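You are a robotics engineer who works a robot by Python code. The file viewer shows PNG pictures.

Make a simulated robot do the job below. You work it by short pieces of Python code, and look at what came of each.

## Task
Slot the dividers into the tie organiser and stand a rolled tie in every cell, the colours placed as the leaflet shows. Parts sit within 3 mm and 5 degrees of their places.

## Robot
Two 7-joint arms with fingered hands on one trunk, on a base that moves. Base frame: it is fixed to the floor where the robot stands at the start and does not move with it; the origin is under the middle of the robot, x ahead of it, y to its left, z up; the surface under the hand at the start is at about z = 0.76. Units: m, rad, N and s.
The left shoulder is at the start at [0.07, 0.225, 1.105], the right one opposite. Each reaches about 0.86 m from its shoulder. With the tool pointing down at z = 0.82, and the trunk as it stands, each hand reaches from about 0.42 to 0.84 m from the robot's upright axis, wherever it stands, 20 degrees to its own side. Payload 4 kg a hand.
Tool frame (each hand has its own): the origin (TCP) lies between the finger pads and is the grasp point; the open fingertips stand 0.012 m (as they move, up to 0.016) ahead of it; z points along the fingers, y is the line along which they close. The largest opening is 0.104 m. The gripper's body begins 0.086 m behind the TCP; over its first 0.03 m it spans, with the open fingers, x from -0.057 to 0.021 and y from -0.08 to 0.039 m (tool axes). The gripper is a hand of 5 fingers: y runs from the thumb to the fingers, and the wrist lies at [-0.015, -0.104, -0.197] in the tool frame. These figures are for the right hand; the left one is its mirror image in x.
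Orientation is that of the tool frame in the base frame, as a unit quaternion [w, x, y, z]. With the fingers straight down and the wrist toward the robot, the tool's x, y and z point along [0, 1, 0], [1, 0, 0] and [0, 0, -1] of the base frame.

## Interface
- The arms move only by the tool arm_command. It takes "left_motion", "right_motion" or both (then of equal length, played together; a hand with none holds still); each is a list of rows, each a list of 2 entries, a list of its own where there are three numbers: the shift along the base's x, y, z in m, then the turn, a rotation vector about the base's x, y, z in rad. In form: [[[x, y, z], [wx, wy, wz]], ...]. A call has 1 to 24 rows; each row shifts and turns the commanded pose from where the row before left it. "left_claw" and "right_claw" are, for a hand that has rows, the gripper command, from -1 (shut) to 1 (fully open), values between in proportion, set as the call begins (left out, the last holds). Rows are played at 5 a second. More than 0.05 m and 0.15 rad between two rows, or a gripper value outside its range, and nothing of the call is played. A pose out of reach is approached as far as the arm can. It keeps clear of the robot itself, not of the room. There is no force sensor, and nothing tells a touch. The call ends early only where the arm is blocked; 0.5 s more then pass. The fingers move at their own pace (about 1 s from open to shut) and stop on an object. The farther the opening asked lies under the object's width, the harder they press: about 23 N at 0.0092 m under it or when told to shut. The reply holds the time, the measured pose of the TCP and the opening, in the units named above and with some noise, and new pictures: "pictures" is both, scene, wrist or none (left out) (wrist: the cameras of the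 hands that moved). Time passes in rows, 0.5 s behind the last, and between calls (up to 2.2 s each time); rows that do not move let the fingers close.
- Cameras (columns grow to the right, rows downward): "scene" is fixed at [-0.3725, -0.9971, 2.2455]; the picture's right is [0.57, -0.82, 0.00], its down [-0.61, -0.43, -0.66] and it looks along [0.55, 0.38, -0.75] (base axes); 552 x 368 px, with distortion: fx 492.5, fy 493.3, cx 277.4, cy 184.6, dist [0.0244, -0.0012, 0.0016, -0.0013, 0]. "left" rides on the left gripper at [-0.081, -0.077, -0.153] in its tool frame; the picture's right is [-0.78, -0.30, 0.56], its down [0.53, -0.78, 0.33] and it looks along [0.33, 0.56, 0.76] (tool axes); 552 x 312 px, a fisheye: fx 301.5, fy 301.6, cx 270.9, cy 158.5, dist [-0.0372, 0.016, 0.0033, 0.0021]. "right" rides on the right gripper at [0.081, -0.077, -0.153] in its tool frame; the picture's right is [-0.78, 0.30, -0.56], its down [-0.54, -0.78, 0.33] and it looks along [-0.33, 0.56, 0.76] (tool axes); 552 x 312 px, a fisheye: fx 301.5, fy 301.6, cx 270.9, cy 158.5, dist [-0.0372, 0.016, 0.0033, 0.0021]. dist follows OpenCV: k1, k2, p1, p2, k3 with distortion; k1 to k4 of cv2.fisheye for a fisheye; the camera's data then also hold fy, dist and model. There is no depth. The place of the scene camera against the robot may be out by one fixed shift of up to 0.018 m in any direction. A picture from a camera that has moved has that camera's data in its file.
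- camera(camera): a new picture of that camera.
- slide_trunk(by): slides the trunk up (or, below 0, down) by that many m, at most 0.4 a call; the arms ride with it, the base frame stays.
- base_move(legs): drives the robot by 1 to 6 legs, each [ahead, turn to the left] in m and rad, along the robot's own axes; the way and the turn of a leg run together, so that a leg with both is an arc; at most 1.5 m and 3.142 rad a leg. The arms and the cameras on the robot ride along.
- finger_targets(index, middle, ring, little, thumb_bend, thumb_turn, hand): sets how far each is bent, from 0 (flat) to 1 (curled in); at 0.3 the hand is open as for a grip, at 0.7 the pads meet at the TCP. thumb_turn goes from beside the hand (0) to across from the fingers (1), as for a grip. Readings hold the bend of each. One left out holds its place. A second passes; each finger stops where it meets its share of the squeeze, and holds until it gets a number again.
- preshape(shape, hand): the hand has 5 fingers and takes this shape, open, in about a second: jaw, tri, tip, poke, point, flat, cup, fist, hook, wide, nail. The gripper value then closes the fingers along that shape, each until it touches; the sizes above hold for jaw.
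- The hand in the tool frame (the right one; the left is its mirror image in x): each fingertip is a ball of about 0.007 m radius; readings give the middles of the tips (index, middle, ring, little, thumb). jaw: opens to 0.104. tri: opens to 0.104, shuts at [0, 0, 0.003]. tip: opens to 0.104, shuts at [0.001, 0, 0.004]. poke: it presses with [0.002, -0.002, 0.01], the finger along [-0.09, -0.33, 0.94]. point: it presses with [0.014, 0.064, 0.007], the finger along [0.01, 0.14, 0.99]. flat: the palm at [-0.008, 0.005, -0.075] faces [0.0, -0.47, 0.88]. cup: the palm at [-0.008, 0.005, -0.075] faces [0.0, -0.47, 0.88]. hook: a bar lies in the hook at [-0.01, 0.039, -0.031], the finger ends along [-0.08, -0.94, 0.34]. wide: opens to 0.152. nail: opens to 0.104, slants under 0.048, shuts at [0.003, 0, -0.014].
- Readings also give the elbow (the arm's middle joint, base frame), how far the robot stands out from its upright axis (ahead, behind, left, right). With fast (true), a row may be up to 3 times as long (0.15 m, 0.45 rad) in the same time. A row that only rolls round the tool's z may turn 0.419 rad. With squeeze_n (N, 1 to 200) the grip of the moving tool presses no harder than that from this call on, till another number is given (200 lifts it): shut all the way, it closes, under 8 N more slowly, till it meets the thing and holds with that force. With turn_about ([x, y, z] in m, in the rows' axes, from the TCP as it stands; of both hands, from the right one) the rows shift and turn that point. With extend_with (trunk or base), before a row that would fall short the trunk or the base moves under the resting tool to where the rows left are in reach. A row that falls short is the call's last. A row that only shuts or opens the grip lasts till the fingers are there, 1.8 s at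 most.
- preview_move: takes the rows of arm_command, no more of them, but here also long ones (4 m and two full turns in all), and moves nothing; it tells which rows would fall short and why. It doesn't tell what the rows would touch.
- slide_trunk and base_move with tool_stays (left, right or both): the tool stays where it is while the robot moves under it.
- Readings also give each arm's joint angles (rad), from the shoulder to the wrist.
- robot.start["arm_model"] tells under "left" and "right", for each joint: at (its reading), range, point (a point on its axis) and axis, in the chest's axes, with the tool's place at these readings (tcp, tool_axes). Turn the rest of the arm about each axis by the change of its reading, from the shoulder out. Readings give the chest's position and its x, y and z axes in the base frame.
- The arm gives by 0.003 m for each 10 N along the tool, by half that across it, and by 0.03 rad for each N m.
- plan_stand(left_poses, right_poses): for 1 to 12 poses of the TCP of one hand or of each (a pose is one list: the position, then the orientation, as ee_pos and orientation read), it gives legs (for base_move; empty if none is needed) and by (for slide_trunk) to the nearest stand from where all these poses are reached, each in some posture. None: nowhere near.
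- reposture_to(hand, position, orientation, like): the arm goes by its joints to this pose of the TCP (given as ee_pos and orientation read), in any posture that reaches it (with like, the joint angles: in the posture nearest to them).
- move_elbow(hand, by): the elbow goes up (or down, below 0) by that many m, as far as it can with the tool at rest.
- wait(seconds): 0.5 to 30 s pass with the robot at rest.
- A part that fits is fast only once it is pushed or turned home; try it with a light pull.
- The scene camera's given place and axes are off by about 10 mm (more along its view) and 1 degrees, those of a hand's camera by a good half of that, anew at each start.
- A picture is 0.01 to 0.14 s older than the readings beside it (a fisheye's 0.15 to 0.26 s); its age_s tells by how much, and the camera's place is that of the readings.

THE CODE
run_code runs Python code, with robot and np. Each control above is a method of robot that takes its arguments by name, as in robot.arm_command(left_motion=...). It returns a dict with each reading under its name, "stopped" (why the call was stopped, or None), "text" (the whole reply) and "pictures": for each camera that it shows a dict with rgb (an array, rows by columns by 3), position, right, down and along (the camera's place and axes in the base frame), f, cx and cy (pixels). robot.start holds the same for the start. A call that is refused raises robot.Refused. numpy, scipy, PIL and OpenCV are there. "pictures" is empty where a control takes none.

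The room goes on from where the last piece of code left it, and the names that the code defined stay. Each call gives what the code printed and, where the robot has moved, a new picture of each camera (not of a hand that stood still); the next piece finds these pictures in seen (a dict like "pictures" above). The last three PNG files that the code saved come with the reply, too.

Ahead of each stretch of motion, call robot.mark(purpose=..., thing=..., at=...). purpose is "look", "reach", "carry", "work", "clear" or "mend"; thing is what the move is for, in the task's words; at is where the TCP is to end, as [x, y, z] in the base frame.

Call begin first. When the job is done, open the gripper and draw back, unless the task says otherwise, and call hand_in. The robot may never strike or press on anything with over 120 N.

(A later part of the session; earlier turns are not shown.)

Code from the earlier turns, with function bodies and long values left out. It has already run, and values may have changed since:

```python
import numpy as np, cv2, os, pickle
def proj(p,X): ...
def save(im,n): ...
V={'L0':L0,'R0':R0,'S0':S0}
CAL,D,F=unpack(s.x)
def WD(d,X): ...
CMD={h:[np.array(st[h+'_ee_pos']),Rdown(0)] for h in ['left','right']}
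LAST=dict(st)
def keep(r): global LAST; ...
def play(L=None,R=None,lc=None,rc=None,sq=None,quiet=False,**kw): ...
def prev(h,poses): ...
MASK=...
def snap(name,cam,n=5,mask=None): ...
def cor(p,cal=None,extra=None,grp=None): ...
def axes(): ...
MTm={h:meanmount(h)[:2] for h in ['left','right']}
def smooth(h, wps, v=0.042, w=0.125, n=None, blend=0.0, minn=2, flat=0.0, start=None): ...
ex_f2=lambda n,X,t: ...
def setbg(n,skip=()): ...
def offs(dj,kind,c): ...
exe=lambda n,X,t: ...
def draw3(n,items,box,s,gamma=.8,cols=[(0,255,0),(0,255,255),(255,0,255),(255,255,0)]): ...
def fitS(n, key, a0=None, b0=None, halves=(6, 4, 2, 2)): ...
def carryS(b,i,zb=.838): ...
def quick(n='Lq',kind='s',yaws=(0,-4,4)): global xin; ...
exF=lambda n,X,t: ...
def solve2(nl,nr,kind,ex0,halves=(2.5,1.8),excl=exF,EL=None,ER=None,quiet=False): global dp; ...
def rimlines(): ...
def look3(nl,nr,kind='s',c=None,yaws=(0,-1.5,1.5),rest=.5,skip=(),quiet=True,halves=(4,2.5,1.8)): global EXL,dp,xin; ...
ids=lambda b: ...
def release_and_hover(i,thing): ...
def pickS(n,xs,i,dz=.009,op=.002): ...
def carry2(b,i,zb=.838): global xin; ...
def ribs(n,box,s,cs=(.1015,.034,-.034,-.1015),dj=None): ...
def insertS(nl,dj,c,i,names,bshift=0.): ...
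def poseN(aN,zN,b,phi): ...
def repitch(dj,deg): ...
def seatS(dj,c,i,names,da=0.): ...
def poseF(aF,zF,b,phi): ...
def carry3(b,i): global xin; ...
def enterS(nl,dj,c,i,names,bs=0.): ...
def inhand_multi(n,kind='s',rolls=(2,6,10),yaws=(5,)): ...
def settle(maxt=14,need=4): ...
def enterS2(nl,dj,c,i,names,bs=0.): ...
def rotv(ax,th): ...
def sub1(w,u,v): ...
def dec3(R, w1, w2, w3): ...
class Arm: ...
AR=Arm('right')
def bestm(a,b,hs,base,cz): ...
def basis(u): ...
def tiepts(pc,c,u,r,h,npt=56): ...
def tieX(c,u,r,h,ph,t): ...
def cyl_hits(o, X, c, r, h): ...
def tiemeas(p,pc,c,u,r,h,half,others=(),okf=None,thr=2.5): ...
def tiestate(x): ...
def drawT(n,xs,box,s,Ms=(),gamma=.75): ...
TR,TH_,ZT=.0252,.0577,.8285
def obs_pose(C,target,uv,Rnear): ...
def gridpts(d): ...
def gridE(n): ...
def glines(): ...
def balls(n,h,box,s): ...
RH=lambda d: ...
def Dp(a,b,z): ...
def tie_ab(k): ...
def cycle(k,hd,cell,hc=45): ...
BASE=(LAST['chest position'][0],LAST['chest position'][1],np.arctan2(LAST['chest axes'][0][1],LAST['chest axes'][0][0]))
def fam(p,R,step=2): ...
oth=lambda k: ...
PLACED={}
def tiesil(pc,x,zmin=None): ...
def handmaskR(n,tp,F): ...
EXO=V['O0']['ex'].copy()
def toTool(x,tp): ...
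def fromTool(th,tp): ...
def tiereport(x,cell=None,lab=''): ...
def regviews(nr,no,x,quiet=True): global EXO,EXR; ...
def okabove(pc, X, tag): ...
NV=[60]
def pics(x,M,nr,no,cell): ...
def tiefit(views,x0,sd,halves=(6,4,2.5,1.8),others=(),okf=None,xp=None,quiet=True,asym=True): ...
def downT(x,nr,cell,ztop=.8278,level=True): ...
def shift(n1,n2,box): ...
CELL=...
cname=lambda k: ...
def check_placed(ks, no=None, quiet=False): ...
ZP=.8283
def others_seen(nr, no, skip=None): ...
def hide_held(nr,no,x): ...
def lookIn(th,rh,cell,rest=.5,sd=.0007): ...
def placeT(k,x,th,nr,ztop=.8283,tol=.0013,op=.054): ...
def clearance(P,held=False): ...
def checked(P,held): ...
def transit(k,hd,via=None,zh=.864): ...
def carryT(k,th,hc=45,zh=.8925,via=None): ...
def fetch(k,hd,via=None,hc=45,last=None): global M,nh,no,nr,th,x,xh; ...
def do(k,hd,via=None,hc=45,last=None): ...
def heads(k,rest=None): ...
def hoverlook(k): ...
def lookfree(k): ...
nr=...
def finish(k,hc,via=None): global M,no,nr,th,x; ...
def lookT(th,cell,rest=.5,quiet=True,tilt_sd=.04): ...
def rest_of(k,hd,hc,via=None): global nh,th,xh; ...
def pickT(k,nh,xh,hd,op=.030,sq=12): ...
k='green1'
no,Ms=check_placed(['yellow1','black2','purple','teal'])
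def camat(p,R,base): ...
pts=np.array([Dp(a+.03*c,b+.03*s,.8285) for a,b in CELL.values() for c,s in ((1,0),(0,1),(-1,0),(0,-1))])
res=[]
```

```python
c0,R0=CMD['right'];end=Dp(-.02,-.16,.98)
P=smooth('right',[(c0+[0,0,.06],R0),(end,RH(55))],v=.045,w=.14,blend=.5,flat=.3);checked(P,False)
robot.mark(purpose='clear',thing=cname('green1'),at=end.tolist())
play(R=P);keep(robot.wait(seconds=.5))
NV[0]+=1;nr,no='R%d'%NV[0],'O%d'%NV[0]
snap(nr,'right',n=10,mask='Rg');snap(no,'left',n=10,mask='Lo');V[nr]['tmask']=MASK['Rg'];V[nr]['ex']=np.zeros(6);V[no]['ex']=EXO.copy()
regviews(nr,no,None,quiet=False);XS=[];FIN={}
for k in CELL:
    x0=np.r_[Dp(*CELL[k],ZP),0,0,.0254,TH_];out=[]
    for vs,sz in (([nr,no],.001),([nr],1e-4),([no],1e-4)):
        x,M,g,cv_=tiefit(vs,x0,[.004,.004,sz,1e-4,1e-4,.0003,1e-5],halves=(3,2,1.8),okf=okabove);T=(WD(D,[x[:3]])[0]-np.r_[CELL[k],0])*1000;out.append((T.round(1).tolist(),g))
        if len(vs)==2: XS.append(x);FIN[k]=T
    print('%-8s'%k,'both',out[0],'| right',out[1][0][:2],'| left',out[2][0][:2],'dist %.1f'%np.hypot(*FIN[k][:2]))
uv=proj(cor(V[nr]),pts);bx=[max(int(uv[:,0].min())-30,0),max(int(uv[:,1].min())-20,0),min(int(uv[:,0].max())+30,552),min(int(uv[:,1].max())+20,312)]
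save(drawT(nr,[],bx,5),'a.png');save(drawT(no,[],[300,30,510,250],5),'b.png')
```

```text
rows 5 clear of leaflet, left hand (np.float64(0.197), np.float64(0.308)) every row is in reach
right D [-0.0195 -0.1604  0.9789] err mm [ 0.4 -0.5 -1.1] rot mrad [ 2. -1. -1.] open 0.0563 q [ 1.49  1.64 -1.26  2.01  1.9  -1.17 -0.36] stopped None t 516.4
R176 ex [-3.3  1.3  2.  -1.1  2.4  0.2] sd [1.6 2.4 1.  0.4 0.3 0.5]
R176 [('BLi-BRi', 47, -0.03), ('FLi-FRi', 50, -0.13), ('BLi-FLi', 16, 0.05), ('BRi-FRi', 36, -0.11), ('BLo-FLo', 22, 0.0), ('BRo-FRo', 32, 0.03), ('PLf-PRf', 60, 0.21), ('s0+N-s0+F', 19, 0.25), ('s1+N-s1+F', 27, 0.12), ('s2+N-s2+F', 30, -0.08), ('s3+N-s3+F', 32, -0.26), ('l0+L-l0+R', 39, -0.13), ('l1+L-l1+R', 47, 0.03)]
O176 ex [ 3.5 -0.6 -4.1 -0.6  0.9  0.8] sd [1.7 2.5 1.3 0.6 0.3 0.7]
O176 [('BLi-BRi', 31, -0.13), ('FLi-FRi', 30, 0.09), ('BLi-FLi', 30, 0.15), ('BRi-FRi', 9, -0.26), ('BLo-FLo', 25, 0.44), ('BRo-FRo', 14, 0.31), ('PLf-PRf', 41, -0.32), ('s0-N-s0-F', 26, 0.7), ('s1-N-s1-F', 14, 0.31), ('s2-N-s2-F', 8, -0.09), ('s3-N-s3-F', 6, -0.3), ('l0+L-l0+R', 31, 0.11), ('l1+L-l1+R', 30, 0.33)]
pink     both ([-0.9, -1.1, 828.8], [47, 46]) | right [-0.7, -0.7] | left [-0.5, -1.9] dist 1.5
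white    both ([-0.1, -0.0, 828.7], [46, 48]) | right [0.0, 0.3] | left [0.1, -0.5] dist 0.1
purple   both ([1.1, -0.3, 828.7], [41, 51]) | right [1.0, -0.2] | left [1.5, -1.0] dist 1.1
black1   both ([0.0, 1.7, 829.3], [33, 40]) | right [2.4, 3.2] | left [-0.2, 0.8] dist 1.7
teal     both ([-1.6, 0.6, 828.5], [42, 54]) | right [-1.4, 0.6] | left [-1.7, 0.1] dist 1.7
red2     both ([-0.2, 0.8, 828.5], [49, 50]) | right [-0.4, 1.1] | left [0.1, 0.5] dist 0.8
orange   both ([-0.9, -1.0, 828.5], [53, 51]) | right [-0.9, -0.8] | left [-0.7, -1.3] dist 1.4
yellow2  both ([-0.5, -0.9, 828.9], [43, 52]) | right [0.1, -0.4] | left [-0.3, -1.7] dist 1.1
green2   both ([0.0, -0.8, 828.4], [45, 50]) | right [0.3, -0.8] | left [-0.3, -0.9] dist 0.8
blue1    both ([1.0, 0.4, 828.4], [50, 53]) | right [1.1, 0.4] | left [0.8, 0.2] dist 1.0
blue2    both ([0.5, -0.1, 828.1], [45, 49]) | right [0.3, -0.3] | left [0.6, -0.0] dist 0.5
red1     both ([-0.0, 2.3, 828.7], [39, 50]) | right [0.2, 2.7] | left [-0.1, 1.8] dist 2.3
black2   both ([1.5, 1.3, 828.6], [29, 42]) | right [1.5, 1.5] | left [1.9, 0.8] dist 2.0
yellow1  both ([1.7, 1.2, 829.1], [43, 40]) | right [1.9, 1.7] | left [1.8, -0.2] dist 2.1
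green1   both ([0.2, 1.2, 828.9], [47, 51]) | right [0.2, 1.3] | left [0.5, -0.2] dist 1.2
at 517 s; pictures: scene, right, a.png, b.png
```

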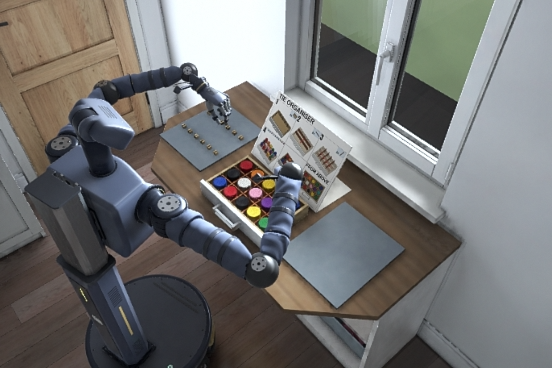

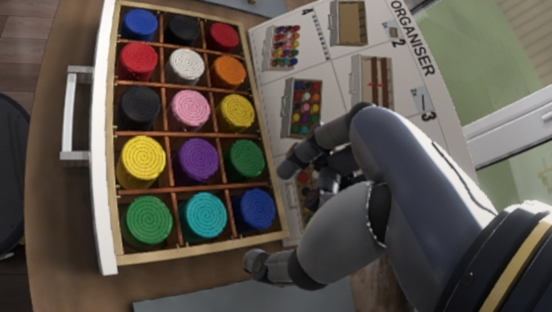

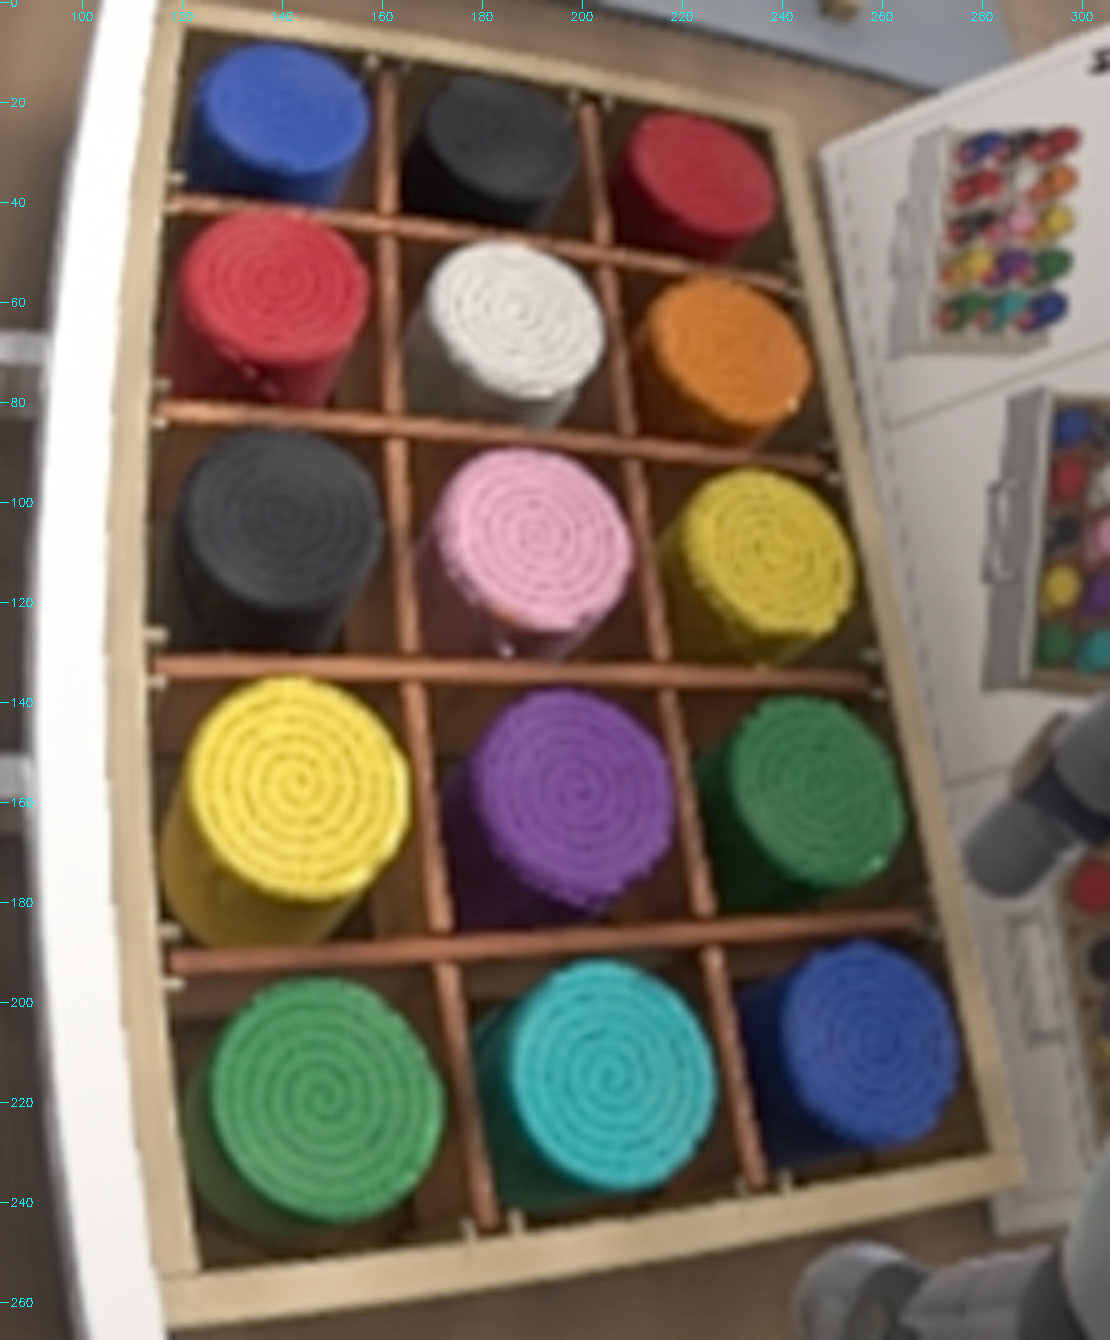

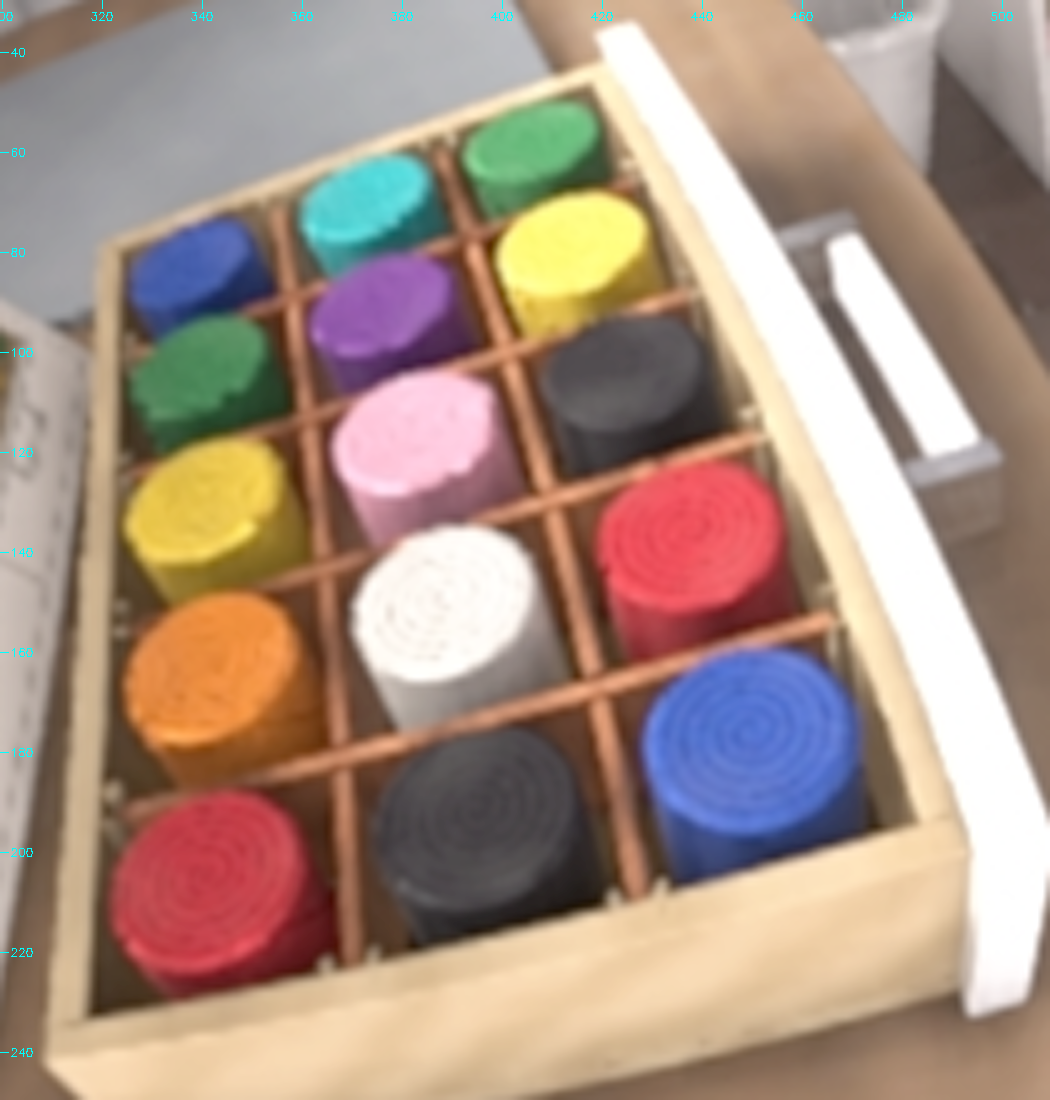

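```python
cR,RR=CMD['right'];cL,RL=CMD['left'];eR=Dp(-.06,-.27,1.0);eL=cL+np.array(axes()).T@np.array([-.07,.06,.02])
PR=smooth('right',[(eR,RR)],n=6);PL=smooth('left',[(eL,RL)],n=6)
tR,tL=prev('right',PR).split('\n')[0],prev('left',PL).split('\n')[0];print(tR,'|',tL)
assert 'every row' in tR and 'every row' in tL
robot.mark(purpose='clear',thing='tie organiser',at=eR.tolist())
play(L=PL,R=PR,lc=1,rc=1,sq=200);keep(robot.wait(seconds=.5));print(LAST['left_opening'],LAST['right_opening'])
NV[0]+=1;ns='S%d'%NV[0];snap(ns,'scene',n=6)
save(np.hstack([drawT('S0',[],[140,70,430,320],3),drawT(ns,[],[140,70,430,320],3)]),'a.png')
```

```text
every row is in reach | every row is in reach
left D [-0.022   0.307   1.0119] err mm [-1.5 -0.8  0.9] rot mrad [0. 0. 2.] open 0.0985 q [ 1.58  0.76 -1.42  1.53  2.35 -1.07 -0.83] stopped None t 518.5
right D [-0.0598 -0.2705  0.9986] err mm [ 0.1 -0.5 -1.4] rot mrad [ 3. -3. -1.] open 0.0989 q [ 1.59  1.88 -1.29  1.89  2.07 -1.34 -0.69] stopped None t 518.5
0.0985 0.0989
at 519 s; pictures: scene, right, left, a.png
```

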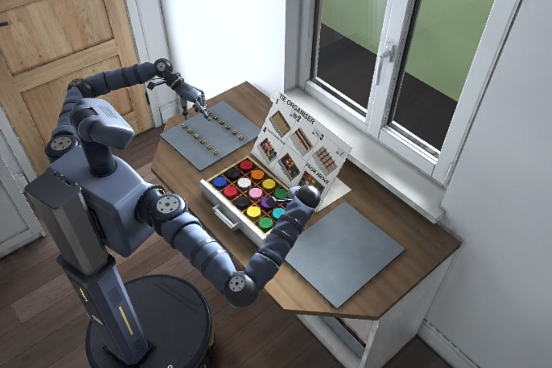

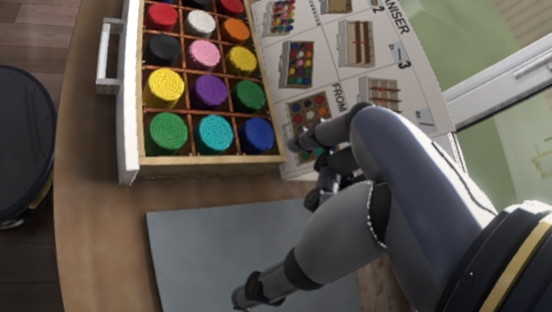

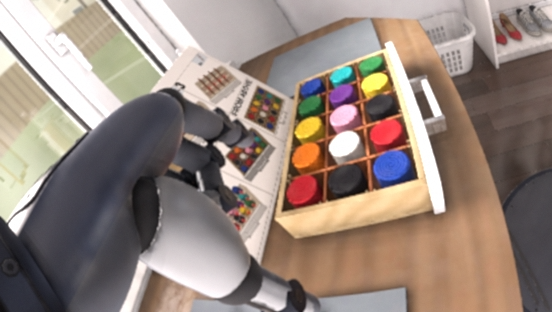

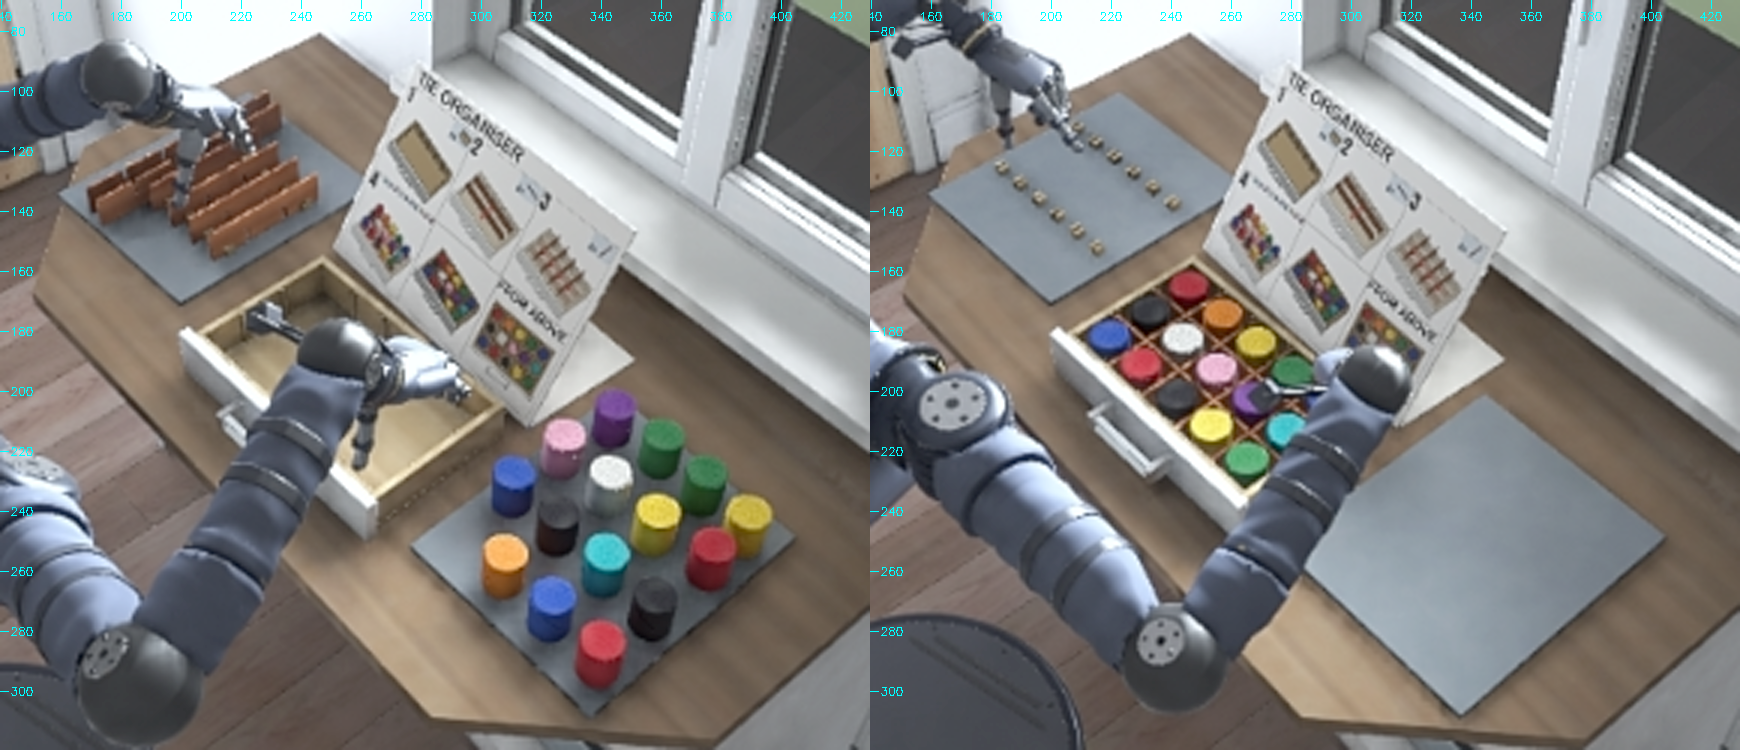

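Request:
hand_in()

```text
Handed in.
```

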